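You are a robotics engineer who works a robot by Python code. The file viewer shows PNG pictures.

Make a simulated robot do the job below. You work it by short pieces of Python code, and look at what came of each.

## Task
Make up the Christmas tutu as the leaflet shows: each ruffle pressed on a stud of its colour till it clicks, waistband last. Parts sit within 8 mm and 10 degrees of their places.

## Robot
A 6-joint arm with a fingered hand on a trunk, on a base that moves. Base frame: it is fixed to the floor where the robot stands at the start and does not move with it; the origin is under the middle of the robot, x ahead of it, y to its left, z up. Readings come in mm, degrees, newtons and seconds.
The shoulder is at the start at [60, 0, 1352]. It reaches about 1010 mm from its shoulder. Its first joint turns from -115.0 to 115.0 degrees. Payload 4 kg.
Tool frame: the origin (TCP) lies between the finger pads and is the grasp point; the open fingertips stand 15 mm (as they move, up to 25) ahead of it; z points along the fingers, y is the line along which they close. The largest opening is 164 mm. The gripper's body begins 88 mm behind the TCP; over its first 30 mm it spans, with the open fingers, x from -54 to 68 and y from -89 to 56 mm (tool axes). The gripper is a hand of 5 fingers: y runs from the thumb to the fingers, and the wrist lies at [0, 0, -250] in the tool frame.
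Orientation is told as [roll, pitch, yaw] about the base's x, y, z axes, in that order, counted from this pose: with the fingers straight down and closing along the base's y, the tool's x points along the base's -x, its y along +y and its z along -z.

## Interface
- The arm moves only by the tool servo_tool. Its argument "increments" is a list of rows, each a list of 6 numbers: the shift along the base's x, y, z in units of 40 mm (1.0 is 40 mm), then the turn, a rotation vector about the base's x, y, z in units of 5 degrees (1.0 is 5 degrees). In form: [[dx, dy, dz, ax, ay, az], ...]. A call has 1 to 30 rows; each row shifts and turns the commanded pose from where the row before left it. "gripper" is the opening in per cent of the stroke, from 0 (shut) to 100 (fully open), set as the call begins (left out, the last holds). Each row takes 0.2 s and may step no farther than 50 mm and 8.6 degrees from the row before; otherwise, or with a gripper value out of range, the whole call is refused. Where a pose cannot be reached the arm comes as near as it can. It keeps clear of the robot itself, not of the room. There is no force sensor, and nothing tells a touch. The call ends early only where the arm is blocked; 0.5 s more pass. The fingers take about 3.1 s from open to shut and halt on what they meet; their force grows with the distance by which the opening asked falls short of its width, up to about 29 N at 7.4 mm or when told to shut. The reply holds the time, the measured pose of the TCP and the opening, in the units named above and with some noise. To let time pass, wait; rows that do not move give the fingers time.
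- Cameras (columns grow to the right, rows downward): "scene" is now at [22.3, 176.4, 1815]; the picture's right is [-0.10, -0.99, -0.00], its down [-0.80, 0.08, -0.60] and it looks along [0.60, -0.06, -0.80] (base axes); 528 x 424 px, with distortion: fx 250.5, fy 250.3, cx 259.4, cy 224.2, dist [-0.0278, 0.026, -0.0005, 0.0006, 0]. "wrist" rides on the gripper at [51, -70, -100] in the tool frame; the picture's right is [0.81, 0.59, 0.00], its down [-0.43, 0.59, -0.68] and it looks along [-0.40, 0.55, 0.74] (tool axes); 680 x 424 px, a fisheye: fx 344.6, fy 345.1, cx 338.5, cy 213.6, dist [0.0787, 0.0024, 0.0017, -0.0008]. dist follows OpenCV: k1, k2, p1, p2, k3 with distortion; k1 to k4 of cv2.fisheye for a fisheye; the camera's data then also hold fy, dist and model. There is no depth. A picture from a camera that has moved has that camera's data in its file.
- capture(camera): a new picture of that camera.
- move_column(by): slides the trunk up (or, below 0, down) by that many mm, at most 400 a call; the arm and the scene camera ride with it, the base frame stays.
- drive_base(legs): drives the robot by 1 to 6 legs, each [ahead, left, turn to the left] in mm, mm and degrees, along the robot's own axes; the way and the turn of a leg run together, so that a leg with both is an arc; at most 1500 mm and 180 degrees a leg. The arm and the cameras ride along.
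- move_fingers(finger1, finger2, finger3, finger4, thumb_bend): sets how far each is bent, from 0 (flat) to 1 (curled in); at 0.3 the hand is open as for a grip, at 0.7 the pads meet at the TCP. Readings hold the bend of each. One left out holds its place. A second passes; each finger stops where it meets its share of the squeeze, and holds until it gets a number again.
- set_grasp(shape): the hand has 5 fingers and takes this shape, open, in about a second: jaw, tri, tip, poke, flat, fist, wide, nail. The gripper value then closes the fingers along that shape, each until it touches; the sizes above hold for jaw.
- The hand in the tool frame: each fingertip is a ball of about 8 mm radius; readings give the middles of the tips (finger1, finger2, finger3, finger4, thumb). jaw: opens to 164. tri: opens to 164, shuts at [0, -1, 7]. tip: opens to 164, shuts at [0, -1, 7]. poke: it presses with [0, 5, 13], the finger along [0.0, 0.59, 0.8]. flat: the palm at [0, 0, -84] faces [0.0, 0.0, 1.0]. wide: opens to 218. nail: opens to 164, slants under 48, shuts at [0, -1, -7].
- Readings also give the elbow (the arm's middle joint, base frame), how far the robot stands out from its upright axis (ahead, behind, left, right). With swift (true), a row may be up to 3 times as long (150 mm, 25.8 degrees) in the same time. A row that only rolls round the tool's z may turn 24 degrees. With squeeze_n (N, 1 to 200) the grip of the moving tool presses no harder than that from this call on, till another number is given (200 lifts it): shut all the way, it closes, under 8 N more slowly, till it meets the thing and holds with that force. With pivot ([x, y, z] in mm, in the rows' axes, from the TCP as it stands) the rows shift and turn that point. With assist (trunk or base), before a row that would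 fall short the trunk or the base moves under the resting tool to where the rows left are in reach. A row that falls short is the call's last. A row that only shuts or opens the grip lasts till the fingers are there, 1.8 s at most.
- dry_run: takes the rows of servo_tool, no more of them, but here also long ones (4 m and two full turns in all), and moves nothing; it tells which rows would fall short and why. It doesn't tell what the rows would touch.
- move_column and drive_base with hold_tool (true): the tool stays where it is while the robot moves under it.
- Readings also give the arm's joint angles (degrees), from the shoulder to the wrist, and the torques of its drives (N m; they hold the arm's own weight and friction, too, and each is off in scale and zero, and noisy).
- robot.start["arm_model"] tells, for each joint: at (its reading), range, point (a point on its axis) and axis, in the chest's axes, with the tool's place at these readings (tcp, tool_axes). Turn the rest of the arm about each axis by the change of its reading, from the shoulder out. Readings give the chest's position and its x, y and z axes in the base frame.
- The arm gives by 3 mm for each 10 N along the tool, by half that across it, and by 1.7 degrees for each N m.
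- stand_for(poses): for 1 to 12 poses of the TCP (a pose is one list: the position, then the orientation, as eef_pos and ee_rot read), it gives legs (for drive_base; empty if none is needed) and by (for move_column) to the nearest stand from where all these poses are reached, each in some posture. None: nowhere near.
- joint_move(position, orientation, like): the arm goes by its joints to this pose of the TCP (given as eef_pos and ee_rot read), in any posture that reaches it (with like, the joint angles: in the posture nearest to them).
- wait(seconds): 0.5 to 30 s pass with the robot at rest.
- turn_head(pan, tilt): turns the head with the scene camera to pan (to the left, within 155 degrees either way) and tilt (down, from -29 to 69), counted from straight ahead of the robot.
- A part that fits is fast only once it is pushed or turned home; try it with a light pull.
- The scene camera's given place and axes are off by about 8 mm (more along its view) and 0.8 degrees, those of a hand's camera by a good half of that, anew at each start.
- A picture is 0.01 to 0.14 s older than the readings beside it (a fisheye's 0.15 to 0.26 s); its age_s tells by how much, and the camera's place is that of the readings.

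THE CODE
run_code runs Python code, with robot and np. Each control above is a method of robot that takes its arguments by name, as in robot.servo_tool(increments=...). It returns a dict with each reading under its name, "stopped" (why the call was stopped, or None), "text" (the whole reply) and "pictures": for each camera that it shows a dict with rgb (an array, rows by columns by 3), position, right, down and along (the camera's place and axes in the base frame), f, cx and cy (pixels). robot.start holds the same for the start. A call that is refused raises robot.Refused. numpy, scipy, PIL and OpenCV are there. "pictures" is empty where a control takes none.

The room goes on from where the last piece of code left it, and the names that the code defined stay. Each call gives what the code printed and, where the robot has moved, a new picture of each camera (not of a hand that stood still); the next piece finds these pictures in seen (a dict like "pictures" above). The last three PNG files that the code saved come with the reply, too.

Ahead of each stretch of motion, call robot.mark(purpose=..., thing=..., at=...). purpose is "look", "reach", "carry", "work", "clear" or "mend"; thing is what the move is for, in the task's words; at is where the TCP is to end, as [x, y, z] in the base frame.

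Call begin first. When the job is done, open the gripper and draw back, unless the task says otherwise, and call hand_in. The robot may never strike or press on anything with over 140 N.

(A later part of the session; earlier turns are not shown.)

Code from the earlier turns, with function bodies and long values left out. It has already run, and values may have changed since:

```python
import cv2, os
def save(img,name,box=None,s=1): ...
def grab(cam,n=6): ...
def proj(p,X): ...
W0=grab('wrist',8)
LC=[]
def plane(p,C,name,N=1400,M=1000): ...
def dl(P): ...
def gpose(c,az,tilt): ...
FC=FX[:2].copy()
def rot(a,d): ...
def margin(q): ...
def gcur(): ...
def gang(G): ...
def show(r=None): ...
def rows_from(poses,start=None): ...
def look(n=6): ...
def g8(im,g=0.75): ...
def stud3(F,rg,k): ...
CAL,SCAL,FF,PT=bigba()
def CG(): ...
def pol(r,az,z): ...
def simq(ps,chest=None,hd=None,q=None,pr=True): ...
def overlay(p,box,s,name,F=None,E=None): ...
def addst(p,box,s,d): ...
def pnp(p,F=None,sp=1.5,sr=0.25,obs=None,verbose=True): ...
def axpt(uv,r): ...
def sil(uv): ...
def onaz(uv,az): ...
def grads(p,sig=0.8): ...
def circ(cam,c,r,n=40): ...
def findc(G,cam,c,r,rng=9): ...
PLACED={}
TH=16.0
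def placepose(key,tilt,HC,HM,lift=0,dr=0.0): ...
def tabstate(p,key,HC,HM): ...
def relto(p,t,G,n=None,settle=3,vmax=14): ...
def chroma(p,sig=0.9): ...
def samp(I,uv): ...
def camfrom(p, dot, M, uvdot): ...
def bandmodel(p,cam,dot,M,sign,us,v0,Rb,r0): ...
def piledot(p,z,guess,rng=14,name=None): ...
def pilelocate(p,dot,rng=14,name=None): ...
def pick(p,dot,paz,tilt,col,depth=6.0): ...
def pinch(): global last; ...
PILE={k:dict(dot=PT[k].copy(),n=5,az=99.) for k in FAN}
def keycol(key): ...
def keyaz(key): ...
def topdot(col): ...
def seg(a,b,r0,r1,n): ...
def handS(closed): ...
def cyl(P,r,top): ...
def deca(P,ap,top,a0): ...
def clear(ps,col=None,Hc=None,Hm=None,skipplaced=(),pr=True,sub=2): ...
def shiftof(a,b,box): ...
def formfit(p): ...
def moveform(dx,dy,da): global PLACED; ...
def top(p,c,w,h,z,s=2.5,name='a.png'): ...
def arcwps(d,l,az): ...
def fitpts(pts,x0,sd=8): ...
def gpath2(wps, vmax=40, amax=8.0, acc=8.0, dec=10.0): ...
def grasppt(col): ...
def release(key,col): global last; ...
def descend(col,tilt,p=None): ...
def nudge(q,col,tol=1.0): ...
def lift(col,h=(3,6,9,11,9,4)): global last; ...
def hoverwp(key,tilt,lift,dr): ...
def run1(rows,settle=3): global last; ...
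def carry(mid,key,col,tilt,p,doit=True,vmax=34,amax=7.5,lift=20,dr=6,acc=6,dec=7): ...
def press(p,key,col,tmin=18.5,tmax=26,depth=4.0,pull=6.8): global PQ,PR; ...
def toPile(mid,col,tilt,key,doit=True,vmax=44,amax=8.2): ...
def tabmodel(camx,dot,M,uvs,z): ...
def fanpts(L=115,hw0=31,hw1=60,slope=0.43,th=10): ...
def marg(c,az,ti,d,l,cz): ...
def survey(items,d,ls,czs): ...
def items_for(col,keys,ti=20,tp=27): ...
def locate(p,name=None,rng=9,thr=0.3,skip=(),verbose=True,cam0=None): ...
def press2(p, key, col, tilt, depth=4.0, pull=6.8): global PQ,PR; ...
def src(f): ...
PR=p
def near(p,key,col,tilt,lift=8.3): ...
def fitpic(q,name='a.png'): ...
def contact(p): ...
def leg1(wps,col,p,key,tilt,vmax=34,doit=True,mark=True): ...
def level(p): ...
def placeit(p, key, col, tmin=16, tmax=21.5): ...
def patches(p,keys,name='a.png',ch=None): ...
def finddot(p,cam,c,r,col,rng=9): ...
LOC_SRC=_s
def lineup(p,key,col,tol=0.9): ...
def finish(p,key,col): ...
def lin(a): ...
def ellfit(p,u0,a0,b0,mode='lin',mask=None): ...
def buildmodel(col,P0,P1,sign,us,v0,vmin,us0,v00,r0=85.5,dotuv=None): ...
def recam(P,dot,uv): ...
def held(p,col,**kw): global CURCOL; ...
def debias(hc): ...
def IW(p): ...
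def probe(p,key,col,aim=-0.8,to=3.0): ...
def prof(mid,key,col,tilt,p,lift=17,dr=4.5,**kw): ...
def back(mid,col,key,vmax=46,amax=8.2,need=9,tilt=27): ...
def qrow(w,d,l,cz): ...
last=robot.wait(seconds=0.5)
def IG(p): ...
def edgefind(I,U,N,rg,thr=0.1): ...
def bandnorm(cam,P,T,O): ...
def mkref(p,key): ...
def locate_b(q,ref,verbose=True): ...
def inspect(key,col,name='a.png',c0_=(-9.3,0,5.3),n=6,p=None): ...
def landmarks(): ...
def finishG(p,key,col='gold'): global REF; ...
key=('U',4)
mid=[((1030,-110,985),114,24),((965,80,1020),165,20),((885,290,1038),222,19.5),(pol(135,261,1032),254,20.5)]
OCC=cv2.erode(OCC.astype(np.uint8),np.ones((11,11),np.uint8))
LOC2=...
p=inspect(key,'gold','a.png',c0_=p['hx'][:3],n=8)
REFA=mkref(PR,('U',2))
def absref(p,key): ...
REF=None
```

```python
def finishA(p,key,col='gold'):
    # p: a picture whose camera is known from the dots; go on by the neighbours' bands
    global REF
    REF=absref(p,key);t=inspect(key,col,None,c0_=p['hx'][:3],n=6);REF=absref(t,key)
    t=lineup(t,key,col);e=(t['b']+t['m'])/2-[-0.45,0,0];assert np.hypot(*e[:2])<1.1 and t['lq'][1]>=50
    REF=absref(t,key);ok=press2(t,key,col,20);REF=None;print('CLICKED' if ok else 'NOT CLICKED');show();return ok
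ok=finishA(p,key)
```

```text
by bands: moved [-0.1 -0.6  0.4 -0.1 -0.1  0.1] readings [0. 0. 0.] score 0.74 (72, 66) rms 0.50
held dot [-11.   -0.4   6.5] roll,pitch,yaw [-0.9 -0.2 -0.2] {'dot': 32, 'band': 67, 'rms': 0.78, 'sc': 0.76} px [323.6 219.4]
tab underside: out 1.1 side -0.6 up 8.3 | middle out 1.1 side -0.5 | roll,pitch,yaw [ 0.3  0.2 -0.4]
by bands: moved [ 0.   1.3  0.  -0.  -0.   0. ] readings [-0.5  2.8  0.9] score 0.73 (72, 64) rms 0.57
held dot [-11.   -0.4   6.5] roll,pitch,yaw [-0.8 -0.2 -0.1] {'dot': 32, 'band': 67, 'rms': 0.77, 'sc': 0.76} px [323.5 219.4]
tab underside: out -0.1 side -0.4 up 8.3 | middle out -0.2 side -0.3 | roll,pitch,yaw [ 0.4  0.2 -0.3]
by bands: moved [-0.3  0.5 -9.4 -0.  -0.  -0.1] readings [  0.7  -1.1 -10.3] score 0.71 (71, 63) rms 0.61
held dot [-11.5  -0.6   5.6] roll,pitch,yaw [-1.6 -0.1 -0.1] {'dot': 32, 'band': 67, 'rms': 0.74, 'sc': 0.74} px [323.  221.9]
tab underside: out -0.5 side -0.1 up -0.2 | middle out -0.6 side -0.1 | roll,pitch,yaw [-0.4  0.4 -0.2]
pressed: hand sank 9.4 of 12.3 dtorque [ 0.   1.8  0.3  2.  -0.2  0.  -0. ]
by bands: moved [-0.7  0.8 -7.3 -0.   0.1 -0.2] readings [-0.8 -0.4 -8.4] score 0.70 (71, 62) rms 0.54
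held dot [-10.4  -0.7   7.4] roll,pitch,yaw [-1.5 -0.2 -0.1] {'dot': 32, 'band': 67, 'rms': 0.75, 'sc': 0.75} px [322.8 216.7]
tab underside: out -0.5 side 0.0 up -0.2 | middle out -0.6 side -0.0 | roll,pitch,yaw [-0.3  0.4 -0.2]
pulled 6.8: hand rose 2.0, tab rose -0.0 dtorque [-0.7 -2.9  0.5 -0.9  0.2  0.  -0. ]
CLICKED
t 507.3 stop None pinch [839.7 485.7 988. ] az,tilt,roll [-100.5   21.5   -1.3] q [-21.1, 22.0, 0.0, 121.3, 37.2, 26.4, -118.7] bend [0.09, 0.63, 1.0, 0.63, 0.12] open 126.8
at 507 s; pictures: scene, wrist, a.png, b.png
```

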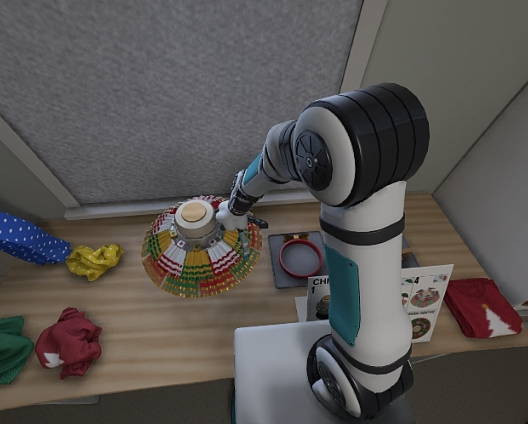

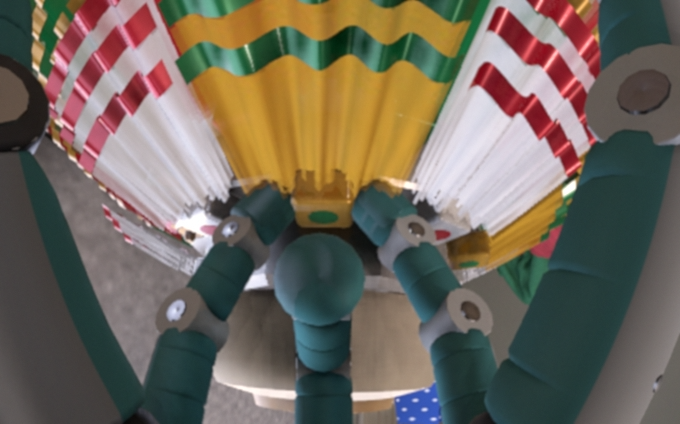

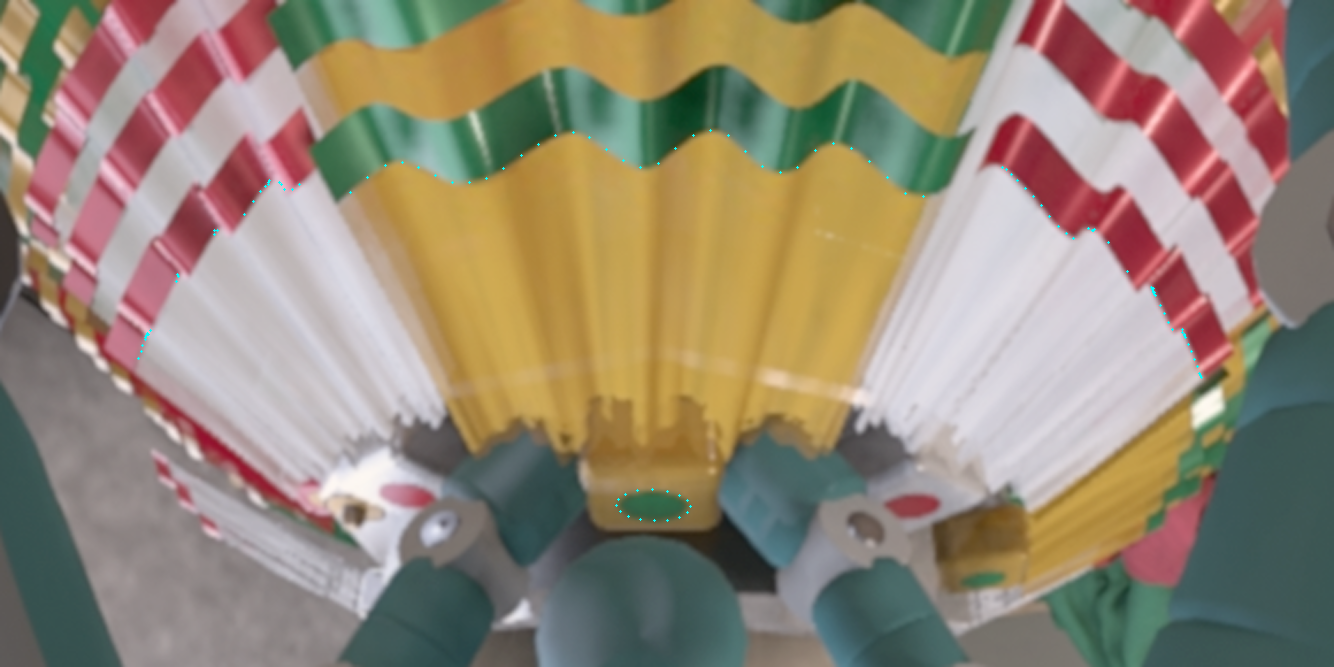

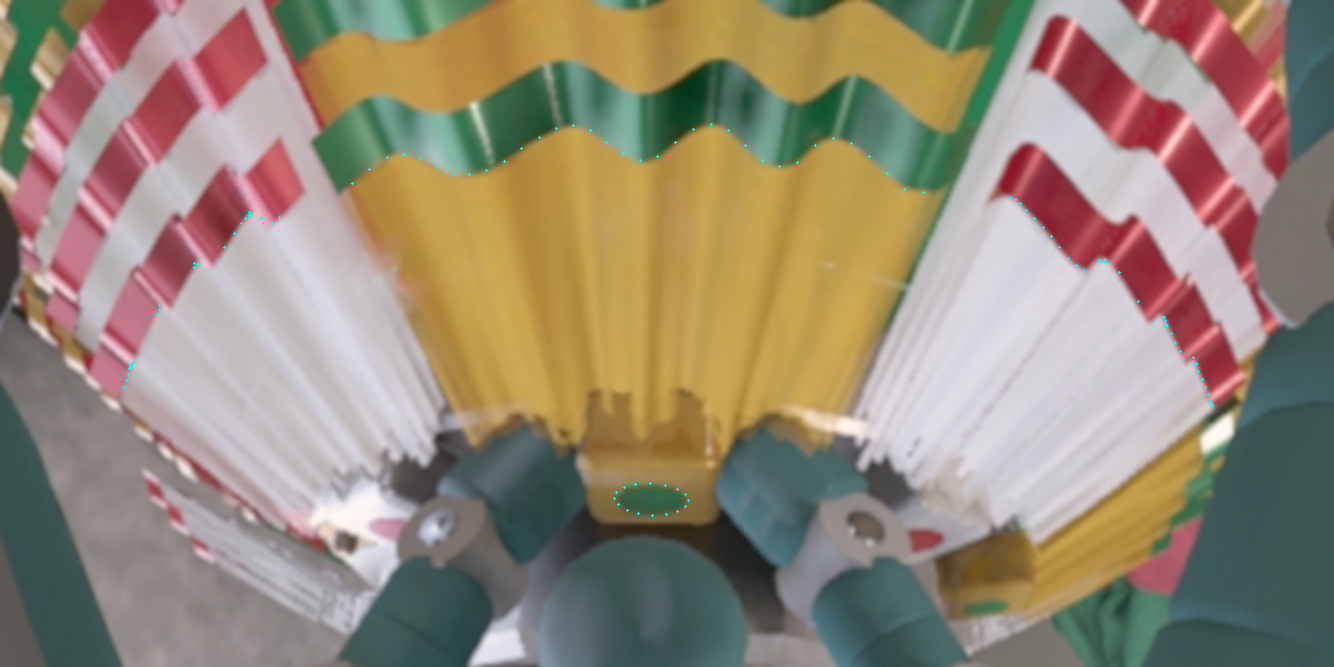

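```python
PILE['gold']['dot']=PILE['gold']['dot']+[0,0.8,-1.2]
mid=[(pol(128,262,1040),251,20),((890,280,1030),218,19.5),((965,80,1000),165,20),((1030,-110,940),114,24.5)]
back(mid,'gold',key,vmax=47)
q=descend('gold',27);assert q['hq']['band']>55 and np.abs(q['g']-[3,0,5.5]).max()<3
nudge(q,'gold')
p=lift('gold');k_=contact(p);fitpic(p);show()
key=('U',6)
m1=[((1028,-120,975),116,24),((985,30,1015),168,21),((965,170,1035),222,20)]
m2=[((965,320,1042),275,19),(pol(135,318,1038),318,19.5),(pol(104,329,1020),329,20.5)]
leg1(m1,'gold',p,key,21,doit=False)
```

```text
rows 24 min [ -20.5    9.5   74.   -38.    19.1 -117.6] max [ 30.8  58.6 129.8  36.5  38.9  50.6] end [ 30.8  58.6  74.  -38.   38.9  50.6] margin 17.2 maxstep [ 4.9  6.   7.6  6.4  3.4 12.1]
clear: hand/placed 6@0.5 hand/piles 21@24.0 hand/form 4@0.5 of 24
[  4.   4.   5.   8.  22.  37.  53.  70.  79.  87.  91.  95. 100. 105. 105. 107. 107. 107. 108. 109. 111. 113.]
rows 24 min [ -20.5    9.6   74.   -38.    19.1 -117.6] max [ 30.8  58.6 129.7  36.5  39.   50.6] end [ 30.8  58.6  74.  -38.   39.   50.6] margin 17.3 maxstep [ 4.9  6.   7.6  6.4  3.4 12.1]
clear: hand/placed 6@0.5 hand/piles 21@24.0 hand/form 4@0.5 of 24
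t 514.9 stop None pinch [1045.5 -196.7  894.1] az,tilt,roll [99.3 27.  -0.2] q [30.7, 58.0, 0.0, 74.8, -38.2, 38.7, 50.8] bend [0.09, 0.6, 1.0, 0.6, 0.12] open 126.8
pile dot score 0.82 px [326.5 159.1] shift [-0.4 -0.5  0.7]
held dot [-14.2  -0.7   3.7] roll,pitch,yaw [0.  3.7 0.1] {'dot': 25, 'band': 67, 'rms': 0.68, 'sc': 0.33} px [322.9 230.2]
pinch point on the tab: out 3.8 side 1.0 down 6.8
pinch [[-4.9, 17.8, 11.5], [-5.5, -17.6, 11.0]] [0.09, 0.63, 1.0, 0.63, 0.12]
held dot [-9.9 -0.3  8.1] roll,pitch,yaw [-0.5  1.7 -0.6] {'dot': 32, 'band': 67, 'rms': 0.68, 'sc': 0.62} px [324.  214.7]
fingertip middles on the tab: out 3.4 side 0.3 down 5.0; level at tilt 23.7
t 520.2 stop None pinch [1045.7 -197.3  908. ] az,tilt,roll [98.6 27.   0.1] q [30.8, 56.4, 0.0, 75.5, -37.4, 39.4, 50.4] bend [0.09, 0.63, 1.0, 0.63, 0.12] open 126.8
rows 22 min [  15.9   19.2   75.4  -37.2   21.5 -106.8] max [ 30.5  56.4 117.2  27.2  39.7  49.8] end [  15.9   19.8  115.2   27.2   34.8 -106.8] margin 29.8 maxstep [ 1.1  4.7  5.6  6.7  3.  12.7]
clear: ruffle/piles 36@0.5 of 22
at 520 s; pictures: scene, wrist, a.png
```

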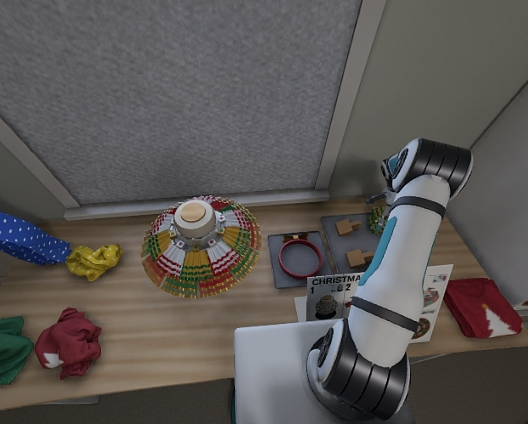

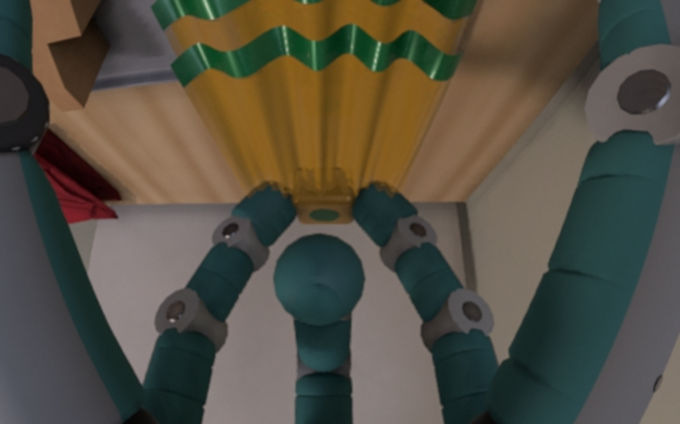

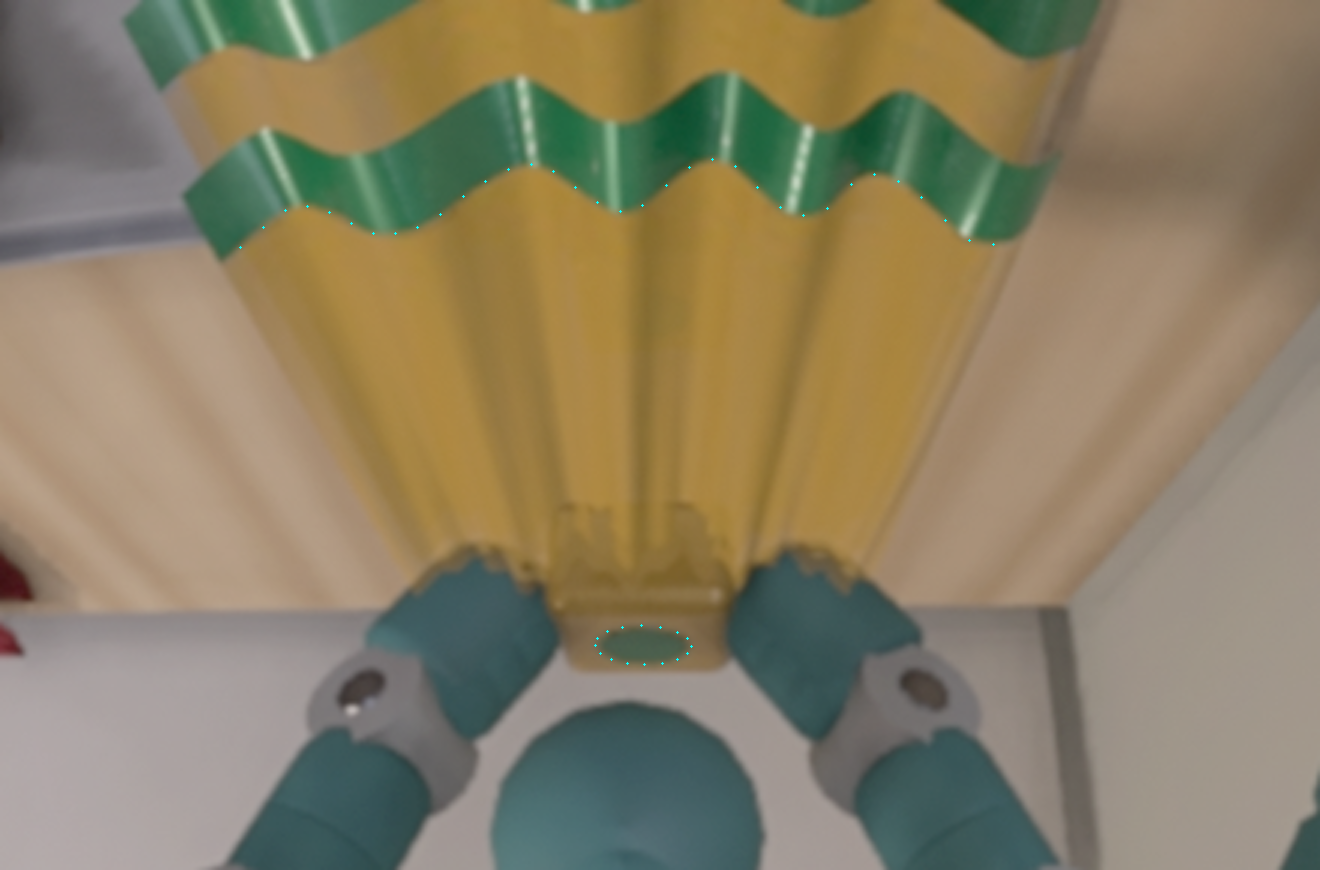

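```python
p1=leg1(m1,'gold',p,key,21)
assert p1['hq']['band']>50 and abs(p1['hx'][4]-p['hx'][4])<5
m=prof(m2,key,'gold',21,p1,vmax=34,acc=7,dec=7)
p=carry(m2,key,'gold',21,p1,lift=17,dr=4.5,acc=7,dec=7);print(last['stands out'])
if p is not None: p=placeit(p,key,'gold',tmin=20,tmax=21.8);show()
```

```text
rows 22 min [  15.9   19.2   75.4  -37.2   21.5 -106.8] max [ 30.5  56.4 117.2  27.2  39.7  49.8] end [  15.9   19.8  115.2   27.2   34.8 -106.8] margin 29.8 maxstep [ 1.1  4.7  5.6  6.7  3.  12.7]
clear: ruffle/piles 36@0.5 of 22
held dot [-9.8 -0.2  7.9] roll,pitch,yaw [-0.2 -0.3 -0.7] {'dot': 32, 'band': 67, 'rms': 0.66, 'sc': 0.7} px [324.2 214.8]
fingertip middles on the tab: out 3.4 side 0.2 down 5.0; level at tilt 21.7
least clearance by row [155. 148. 142. 133. 115.  97.  81.  66.  52.  41.  33.  28.  26.  15.   9.   7.]
rows 20 min [ -19.3   20.1   68.3   17.9   34.9 -167.1] max [  15.9   51.2  115.2   27.3   74.1 -107.7] end [ -19.3   51.2   68.4   18.1   73.5 -167.1] margin 4.9 maxstep [2.9 3.  4.9 0.9 3.2 4.5]
clear: hand/placed 16@20.0 hand/form 10@20.0 hand/blind 28@16.0 ruffle/placed 14@20.0 ruffle/form 7@20.0 of 20
t 530.5 stop None pinch [ 939.6  526.4 1003.4] az,tilt,roll [-28.5  21.3  -0.1] q [-19.2, 50.5, 0.0, 68.9, 18.3, 73.4, -167.4] bend [0.09, 0.63, 1.0, 0.63, 0.12] open 126.8
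loc [0.3, -0.67, 1.21, -0.05, -0.0, 0.24] U4:0.83[0.1, -0.5] U5:0.91[0.0, 0.1] U7:0.86[-0.1, 0.1]
held dot [-9.8 -0.4  7.9] roll,pitch,yaw [-0.4 -2.  -0.8] {'dot': 32, 'band': 67, 'rms': 0.77, 'sc': 0.8} px [323.7 214.8]
tab underside: out 4.5 side -0.8 up 15.1 | middle out 4.7 side -0.8 | roll,pitch,yaw [-0.3 -1.3 -0.9]
[757.0, 350.0, 324.0, 312.0]
fingertip middles on the tab: out 3.5 side 0.4 down 4.9; level at tilt 20.0
loc [0.09, -0.19, 0.38, -0.05, 0.02, 0.17] U4:0.83[-0.0, -0.3] U5:0.91[0.0, 0.1] U7:0.86[-0.0, 0.1]
held dot [-9.8 -0.4  7.9] roll,pitch,yaw [-0.4 -2.  -0.7] {'dot': 32, 'band': 67, 'rms': 0.78, 'sc': 0.79} px [323.7 214.8]
tab underside: out -0.1 side -0.4 up 8.6 | middle out -0.1 side -0.5 | roll,pitch,yaw [-0.3 -0.  -0.3]
t 531.6 stop None pinch [934.8 529.3 997.4] az,tilt,roll [-29.1  19.8  -0.1] q [-19.9, 49.6, 0.0, 71.2, 17.8, 70.8, -166.6] bend [0.09, 0.63, 1.0, 0.63, 0.12] open 126.8
at 532 s; pictures: scene, wrist, a.png
```

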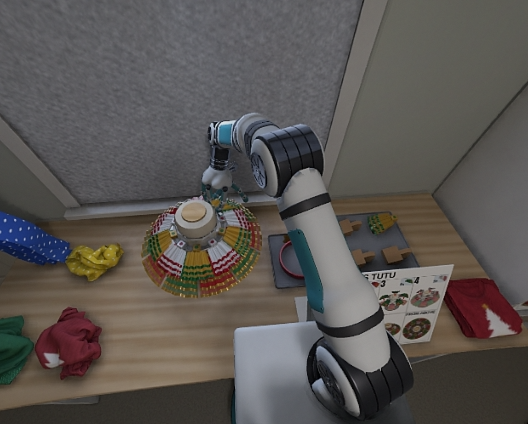

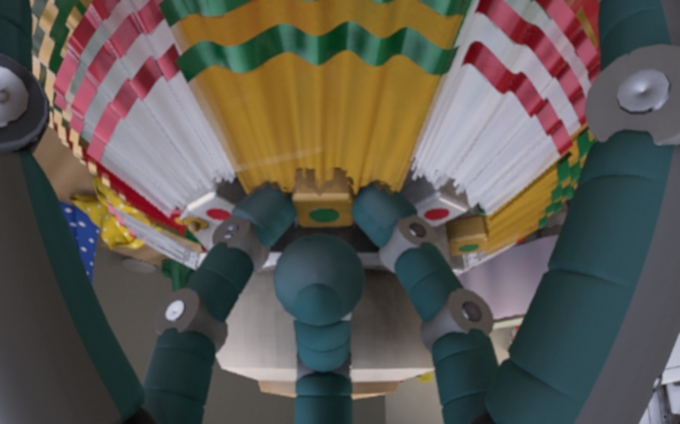

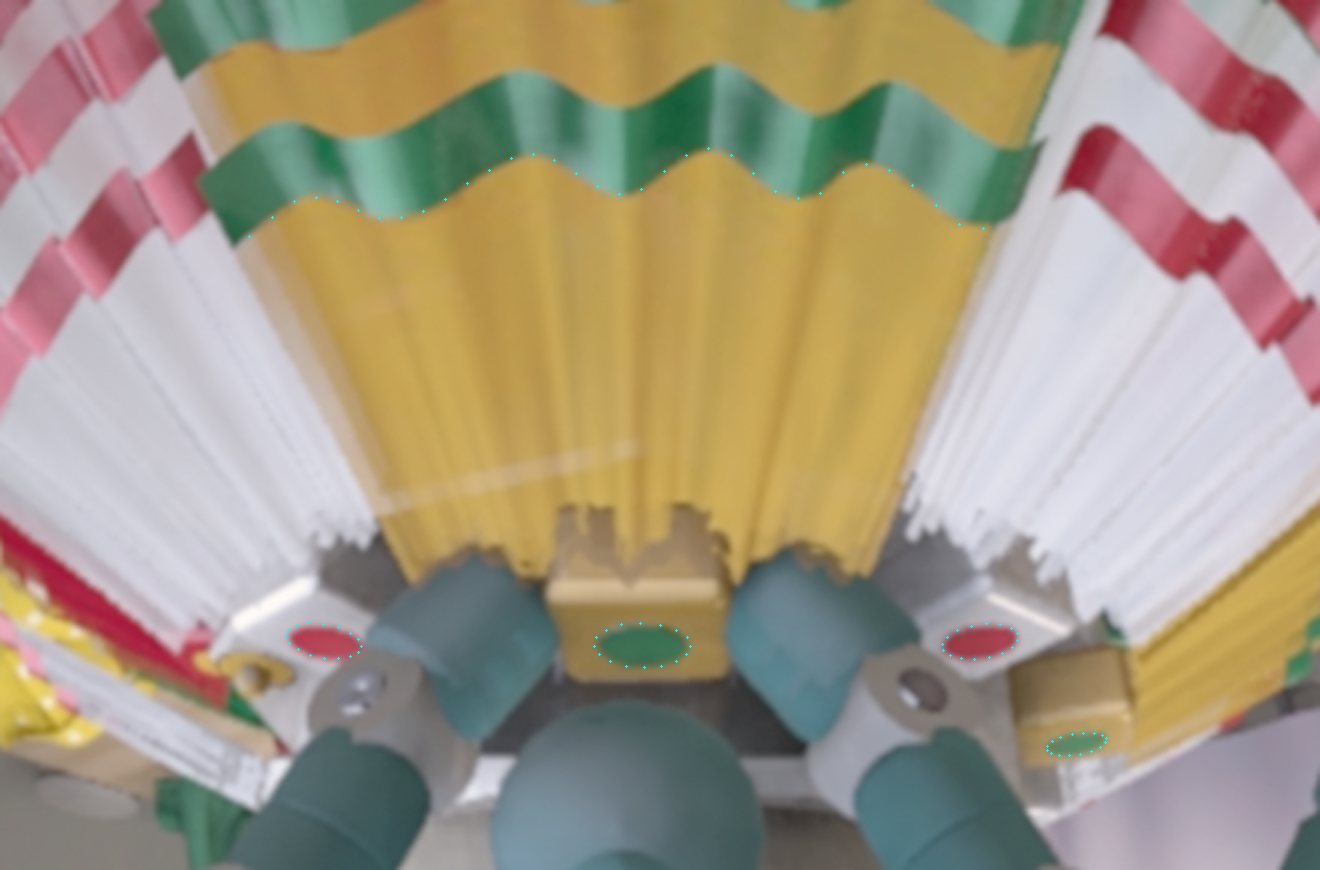

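```python
ok=finishA(p,key)
```

```text
by bands: moved [ 0.8  1.   0.1 -0.2  0.   0.3] readings [0. 0. 0.] score 0.72 (73, 68) rms 0.44
held dot [-9.8 -0.4  7.9] roll,pitch,yaw [-0.4 -2.  -0.7] {'dot': 32, 'band': 67, 'rms': 0.77, 'sc': 0.79} px [323.7 214.8]
tab underside: out 0.2 side -0.8 up 8.6 | middle out 0.2 side -0.9 | roll,pitch,yaw [-0.5  0.  -0.6]
by bands: moved [-1.   0.1 -0.3 -0.1 -0.   0.1] readings [-2.3 -0.7  0.4] score 0.74 (73, 69) rms 0.42
held dot [-9.8 -0.4  7.8] roll,pitch,yaw [-0.5 -2.1 -0.8] {'dot': 32, 'band': 67, 'rms': 0.77, 'sc': 0.79} px [323.7 214.8]
tab underside: out -0.7 side -0.2 up 8.3 | middle out -0.7 side -0.3 | roll,pitch,yaw [-0.6  0.1 -0.7]
by bands: moved [ 0.5  0.  -9.9 -0.1 -0.  -0.1] readings [  2.3   0.5 -11. ] score 0.74 (72, 67) rms 0.45
held dot [-10.6  -0.3   6.9] roll,pitch,yaw [-0.5 -1.6 -0.8] {'dot': 32, 'band': 67, 'rms': 0.75, 'sc': 0.77} px [323.9 218. ]
tab underside: out -0.5 side -0.3 up -0.6 | middle out -0.6 side -0.4 | roll,pitch,yaw [-0.7  0.6 -0.7]
pressed: hand sank 10.0 of 12.3 dtorque [-0.1  3.7  0.2  1.5 -0.4 -0.4  0.1]
by bands: moved [ 0.3 -0.2 -7.4 -0.1  0.  -0. ] readings [ 1.7  1.1 -9. ] score 0.74 (72, 69) rms 0.39
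held dot [-9.7 -0.6  9.3] roll,pitch,yaw [-0.5 -1.4 -0.8] {'dot': 32, 'band': 67, 'rms': 0.78, 'sc': 0.77} px [323.2 212.2]
tab underside: out -0.5 side -0.3 up -0.6 | middle out -0.6 side -0.4 | roll,pitch,yaw [-0.7  0.7 -0.7]
pulled 6.8: hand rose 2.5, tab rose -0.0 dtorque [-0.3 -3.3  0.2 -1.5  0.2  0.2  0.2]
CLICKED
t 535.3 stop None pinch [934.2 529.7 988.8] az,tilt,roll [-29.   19.8  -0.3] q [-19.9, 50.0, 0.0, 71.7, 17.8, 69.9, -166.8] bend [0.09, 0.63, 1.0, 0.63, 0.12] open 126.8
at 535 s; pictures: scene, wrist, a.png, b.png
```

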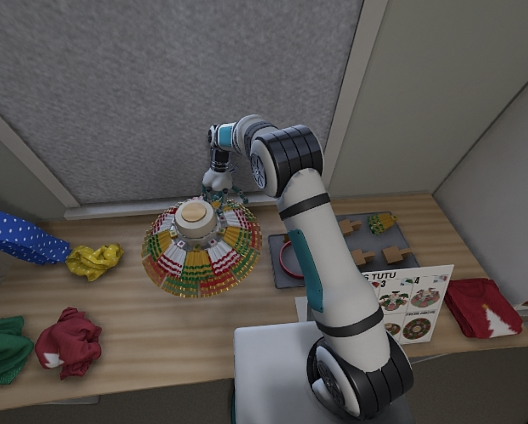

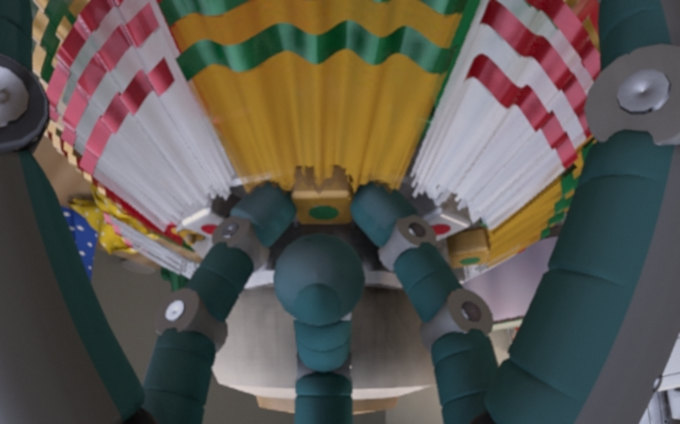

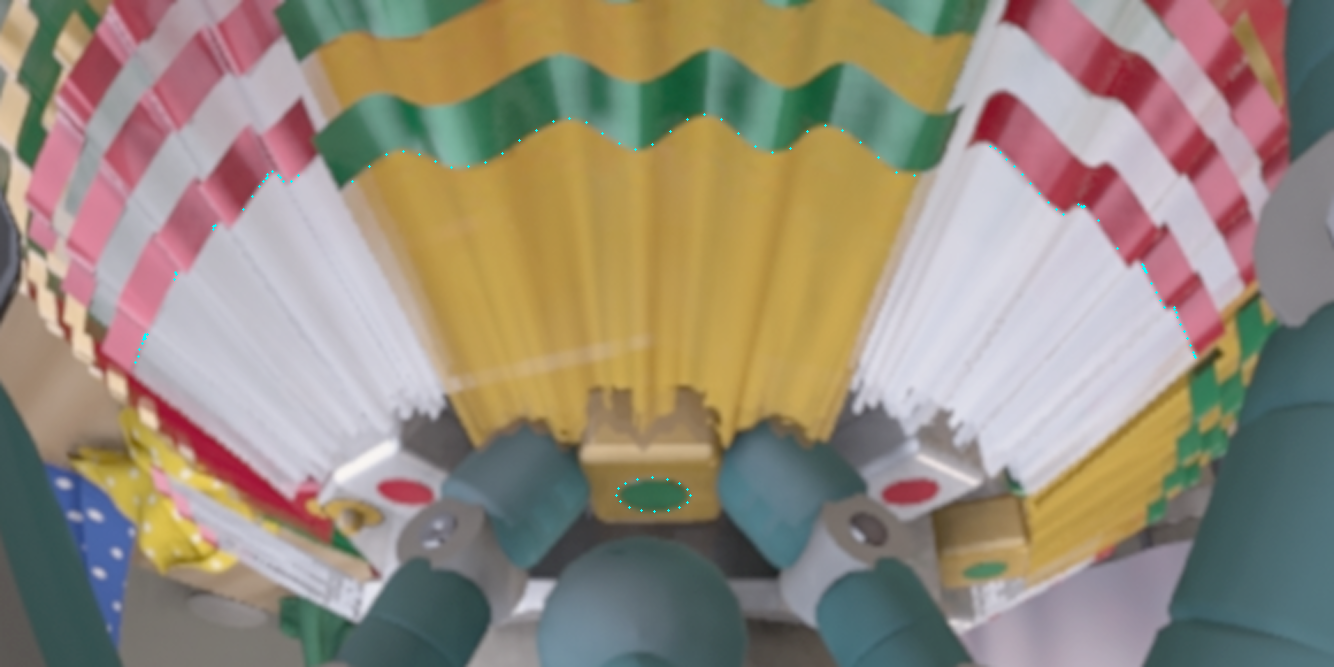

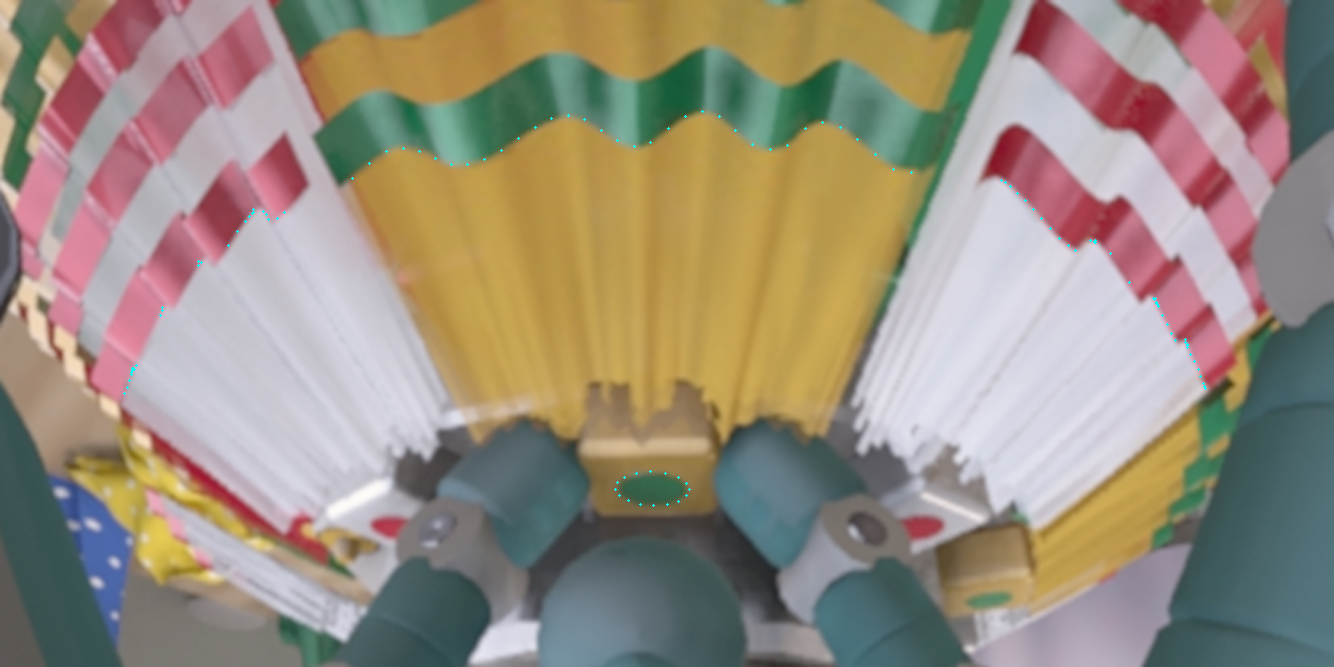

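```python
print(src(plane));print(LC,W0['position'],W0['rgb'].shape)
plane(W0,LC,'a.png')
save(cv2.resize(g8(W0['rgb'],0.8),None,fx=2,fy=2,interpolation=cv2.INTER_CUBIC),'b.png')
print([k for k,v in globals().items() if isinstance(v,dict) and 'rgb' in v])
```

```text
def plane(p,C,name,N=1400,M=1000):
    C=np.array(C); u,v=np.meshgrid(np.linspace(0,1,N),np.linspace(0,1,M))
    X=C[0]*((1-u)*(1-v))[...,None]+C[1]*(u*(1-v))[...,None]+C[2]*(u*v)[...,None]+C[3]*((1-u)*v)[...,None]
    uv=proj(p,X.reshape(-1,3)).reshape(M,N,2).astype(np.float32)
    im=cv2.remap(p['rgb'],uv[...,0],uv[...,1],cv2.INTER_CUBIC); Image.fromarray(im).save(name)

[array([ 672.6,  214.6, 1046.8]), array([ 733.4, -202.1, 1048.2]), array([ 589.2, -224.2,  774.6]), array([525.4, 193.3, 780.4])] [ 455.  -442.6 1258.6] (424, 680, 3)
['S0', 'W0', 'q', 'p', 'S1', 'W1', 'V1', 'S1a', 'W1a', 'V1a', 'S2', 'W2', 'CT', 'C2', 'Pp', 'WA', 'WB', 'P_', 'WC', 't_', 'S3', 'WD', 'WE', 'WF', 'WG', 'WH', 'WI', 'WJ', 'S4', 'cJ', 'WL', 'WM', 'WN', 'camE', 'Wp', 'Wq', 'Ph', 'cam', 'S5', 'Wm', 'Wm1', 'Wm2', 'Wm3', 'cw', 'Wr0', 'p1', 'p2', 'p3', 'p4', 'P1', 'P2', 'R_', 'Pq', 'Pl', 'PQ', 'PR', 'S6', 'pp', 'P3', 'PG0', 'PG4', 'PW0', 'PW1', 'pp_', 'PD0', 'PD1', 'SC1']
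at 535 s; pictures: a.png, b.png
```

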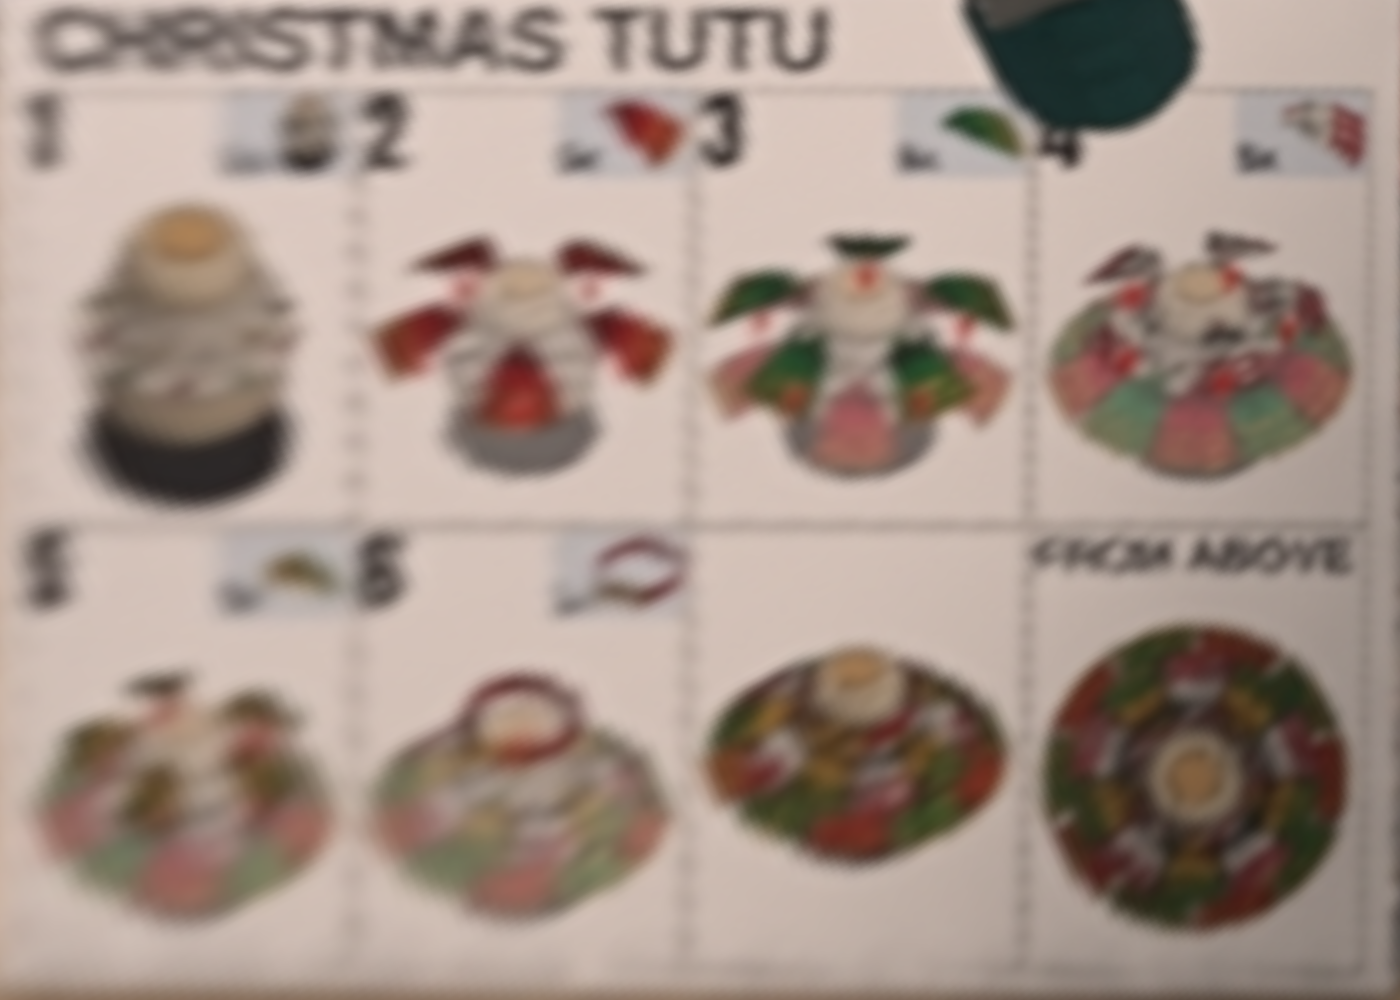

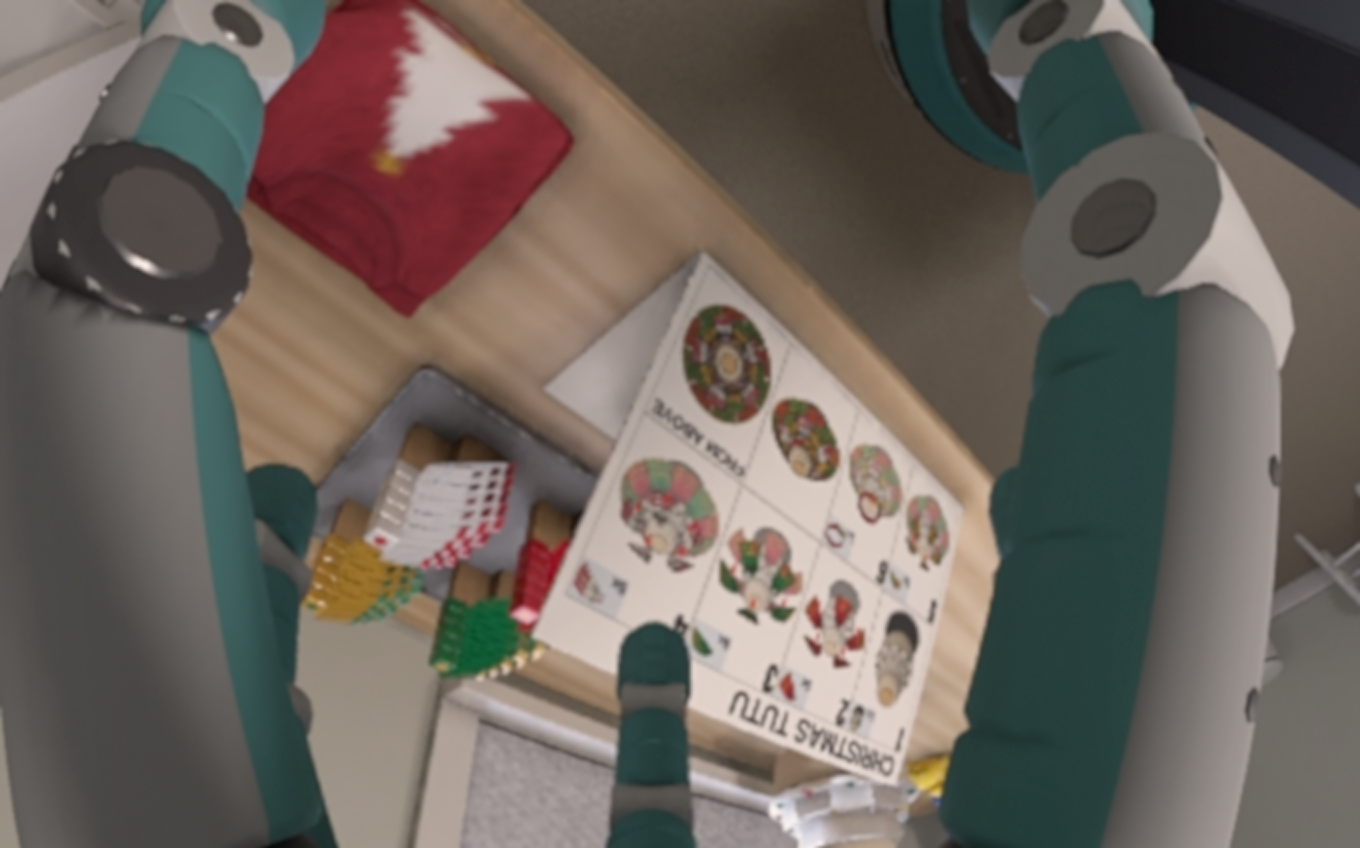

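```python
def panel(p,u0,u1,v0,v1,N=660,g=0.7,amt=1.2):
    C=np.array(LC);M=int(N*(v1-v0)*306/((u1-u0)*423));u,v=np.meshgrid(np.linspace(u0,u1,N),np.linspace(v0,v1,M))
    X=C[0]*((1-u)*(1-v))[...,None]+C[1]*(u*(1-v))[...,None]+C[2]*(u*v)[...,None]+C[3]*((1-u)*v)[...,None]
    uv=proj(p,X.reshape(-1,3)).reshape(M,N,2).astype(np.float32);a=p['rgb'].astype(np.float32);a=a+amt*(a-cv2.GaussianBlur(a,(0,0),1.2))
    im=np.clip(cv2.remap(a,uv[...,0],uv[...,1],cv2.INTER_LANCZOS4),0,255).astype(np.uint8);return g8(im,g)
save(np.hstack([panel(W0,0.495,0.735,0.6,0.95),panel(W0,0.735,0.975,0.6,0.95)]),'a.png')
save(panel(W0,0.25,0.5,0.51,0.95,700),'b.png')
for k in ['S0','S1','S1a','S2','S3','S4','S5','S6','SC1','W1','W1a','V1','V1a','W2']:
    P_=globals()[k];c=0.5*(LC[1]+LC[2])*0.85+0.15*0.5*(LC[0]+LC[3]);print(k,P_['model'] if 'model' in P_ else '',np.round(dl(P_['position'])[0]),'dist %.0f'%np.linalg.norm(P_['position']-c),proj(P_,c).round(0))
```

```text
S0 radial [  47.  171. 1815.] dist 1149 [[318. 227.]]
S1 radial [ 383.  506. 1815.] dist 1197 [[456. 303.]]
S1a radial [ 383.  499. 1821.] dist 1197 [[454. 306.]]
S2 radial [ 382.  506. 1815.] dist 1197 [[456. 303.]]
S3 radial [ 412.  555. 1747.] dist 1174 [[489. 304.]]
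S4 radial [ 414.  560. 1746.] dist 1176 [[489. 304.]]
S5 radial [ 414.  560. 1746.] dist 1176 [[489. 304.]]
S6 radial [ 413.  556. 1747.] dist 1174 [[489. 304.]]
SC1 radial [ 414.  284. 1676.] dist 951 [[422. 304.]]
W1 fisheye [ 815. -112. 1258.] dist 416 [[ 437. -294.]]
W1a fisheye [ 814. -110. 1256.] dist 415 [[ 436. -294.]]
V1 radial [ 815. -112. 1258.] dist 416 [[-7973. 22067.]]
V1a radial [ 815. -112. 1258.] dist 416 [[-7973. 22067.]]
W2 fisheye [ 814. -112. 1259.] dist 416 [[ 437. -291.]]
at 535 s; pictures: a.png, b.png
```

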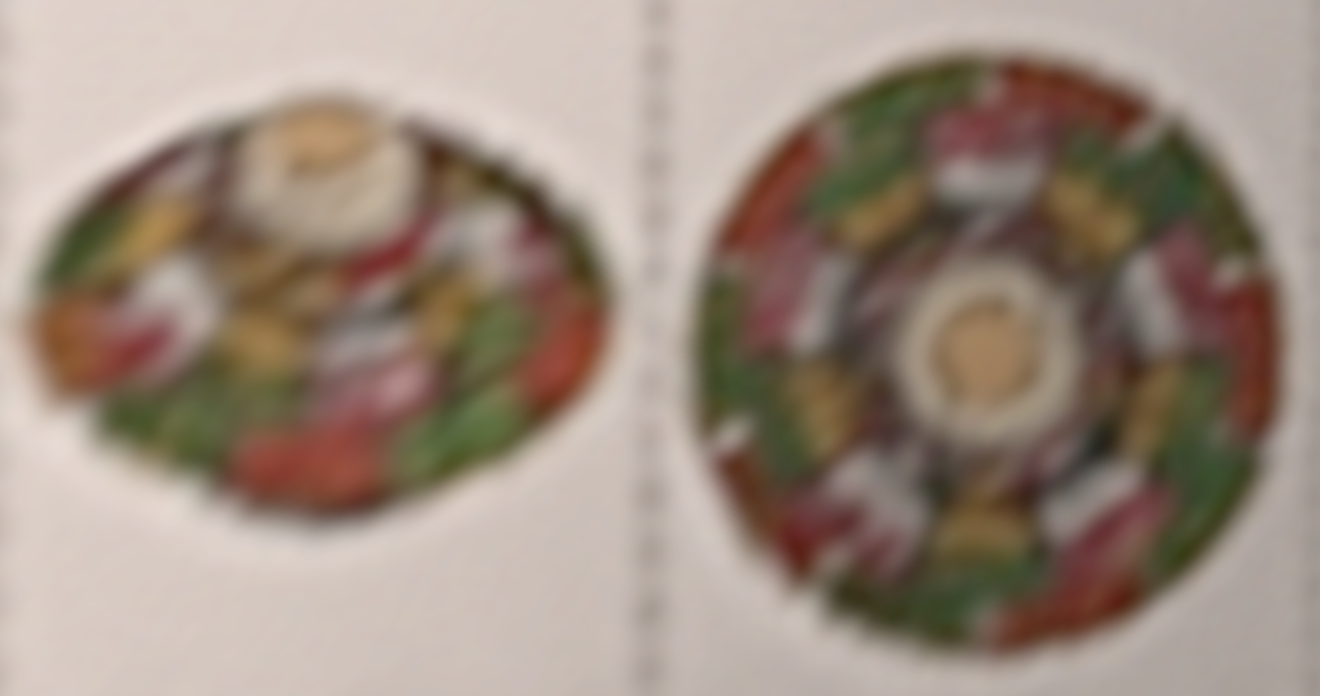

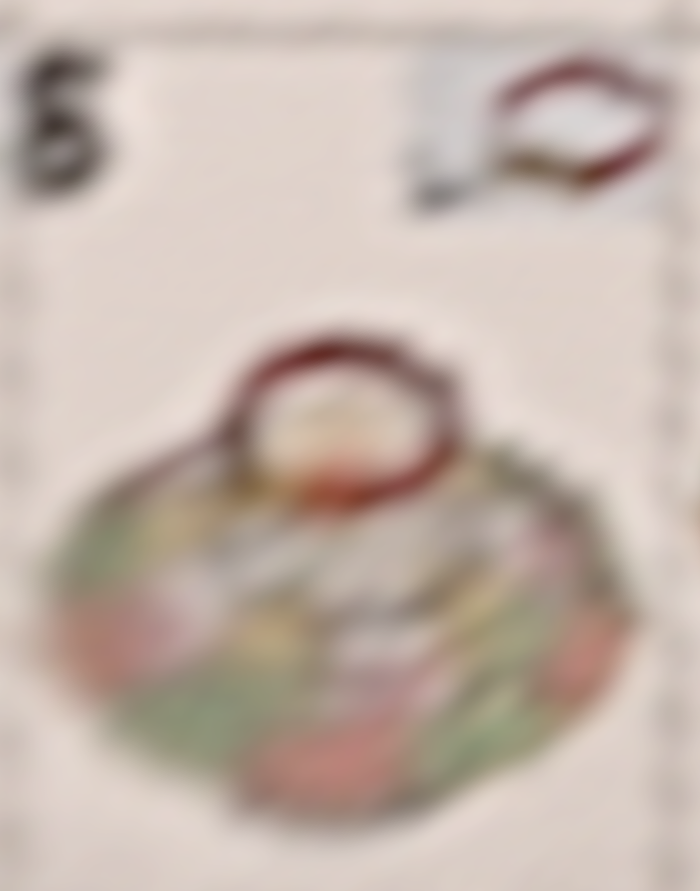

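```python
PLACED[key]=stud3(FF,*key)+[0,0,TH-0.5]
c,G=gcur();az,ti,_=gang(G);az%=360
wps=[(c+[0,0,26],az,ti),(pol(125,322,1040),322,18),((950,310,1030),288,14),((935,130,1005),250,11)]
ps=gpath2(wps,vmax=46,amax=8.3,acc=13,dec=13);Q=simq(ps);cl=clear(ps,skipplaced=[key]);print(cl['hand/form'][:10].round(0))
assert min(margin(x) for x in Q)>1
release(key,'gold')
robot.mark(purpose='reach',thing='gold ruffle',at=[float(v) for v in gpose(grasppt('gold'),99,27)[0]])
run1(rows_from(gpath2(wps,vmax=46,amax=8.3,acc=13,dec=13)),3);show()
WB1=look(10);save(cv2.resize(g8(WB1['rgb'],0.8),None,fx=2,fy=2,interpolation=cv2.INTER_CUBIC),'a.png')
```

```text
rows 14 min [ -19.9   24.8   70.9   15.8   43.8 -166.5] max [  19.4   49.8  110.9   17.5   72.8 -128.6] end [  19.4   24.8  110.9   15.8   43.8 -128.6] margin 5.5 maxstep [4.3 4.4 7.4 0.4 4.5 4. ]
clear: hand/placed 8@0.5 hand/form 3@0.5 hand/blind 28@3.0 of 14
[ 3.  3.  4.  7. 21. 36. 50. 64. 74. 85.]
t 540.1 stop None pinch [ 936.1  128.7 1006.8] az,tilt,roll [-110.1   10.7   -0.3] q [19.0, 24.4, 0.0, 111.1, 15.5, 43.6, -127.8] bend [0.09, 0.6, 1.0, 0.6, 0.12] open 126.8
at 540 s; pictures: scene, wrist, a.png
```

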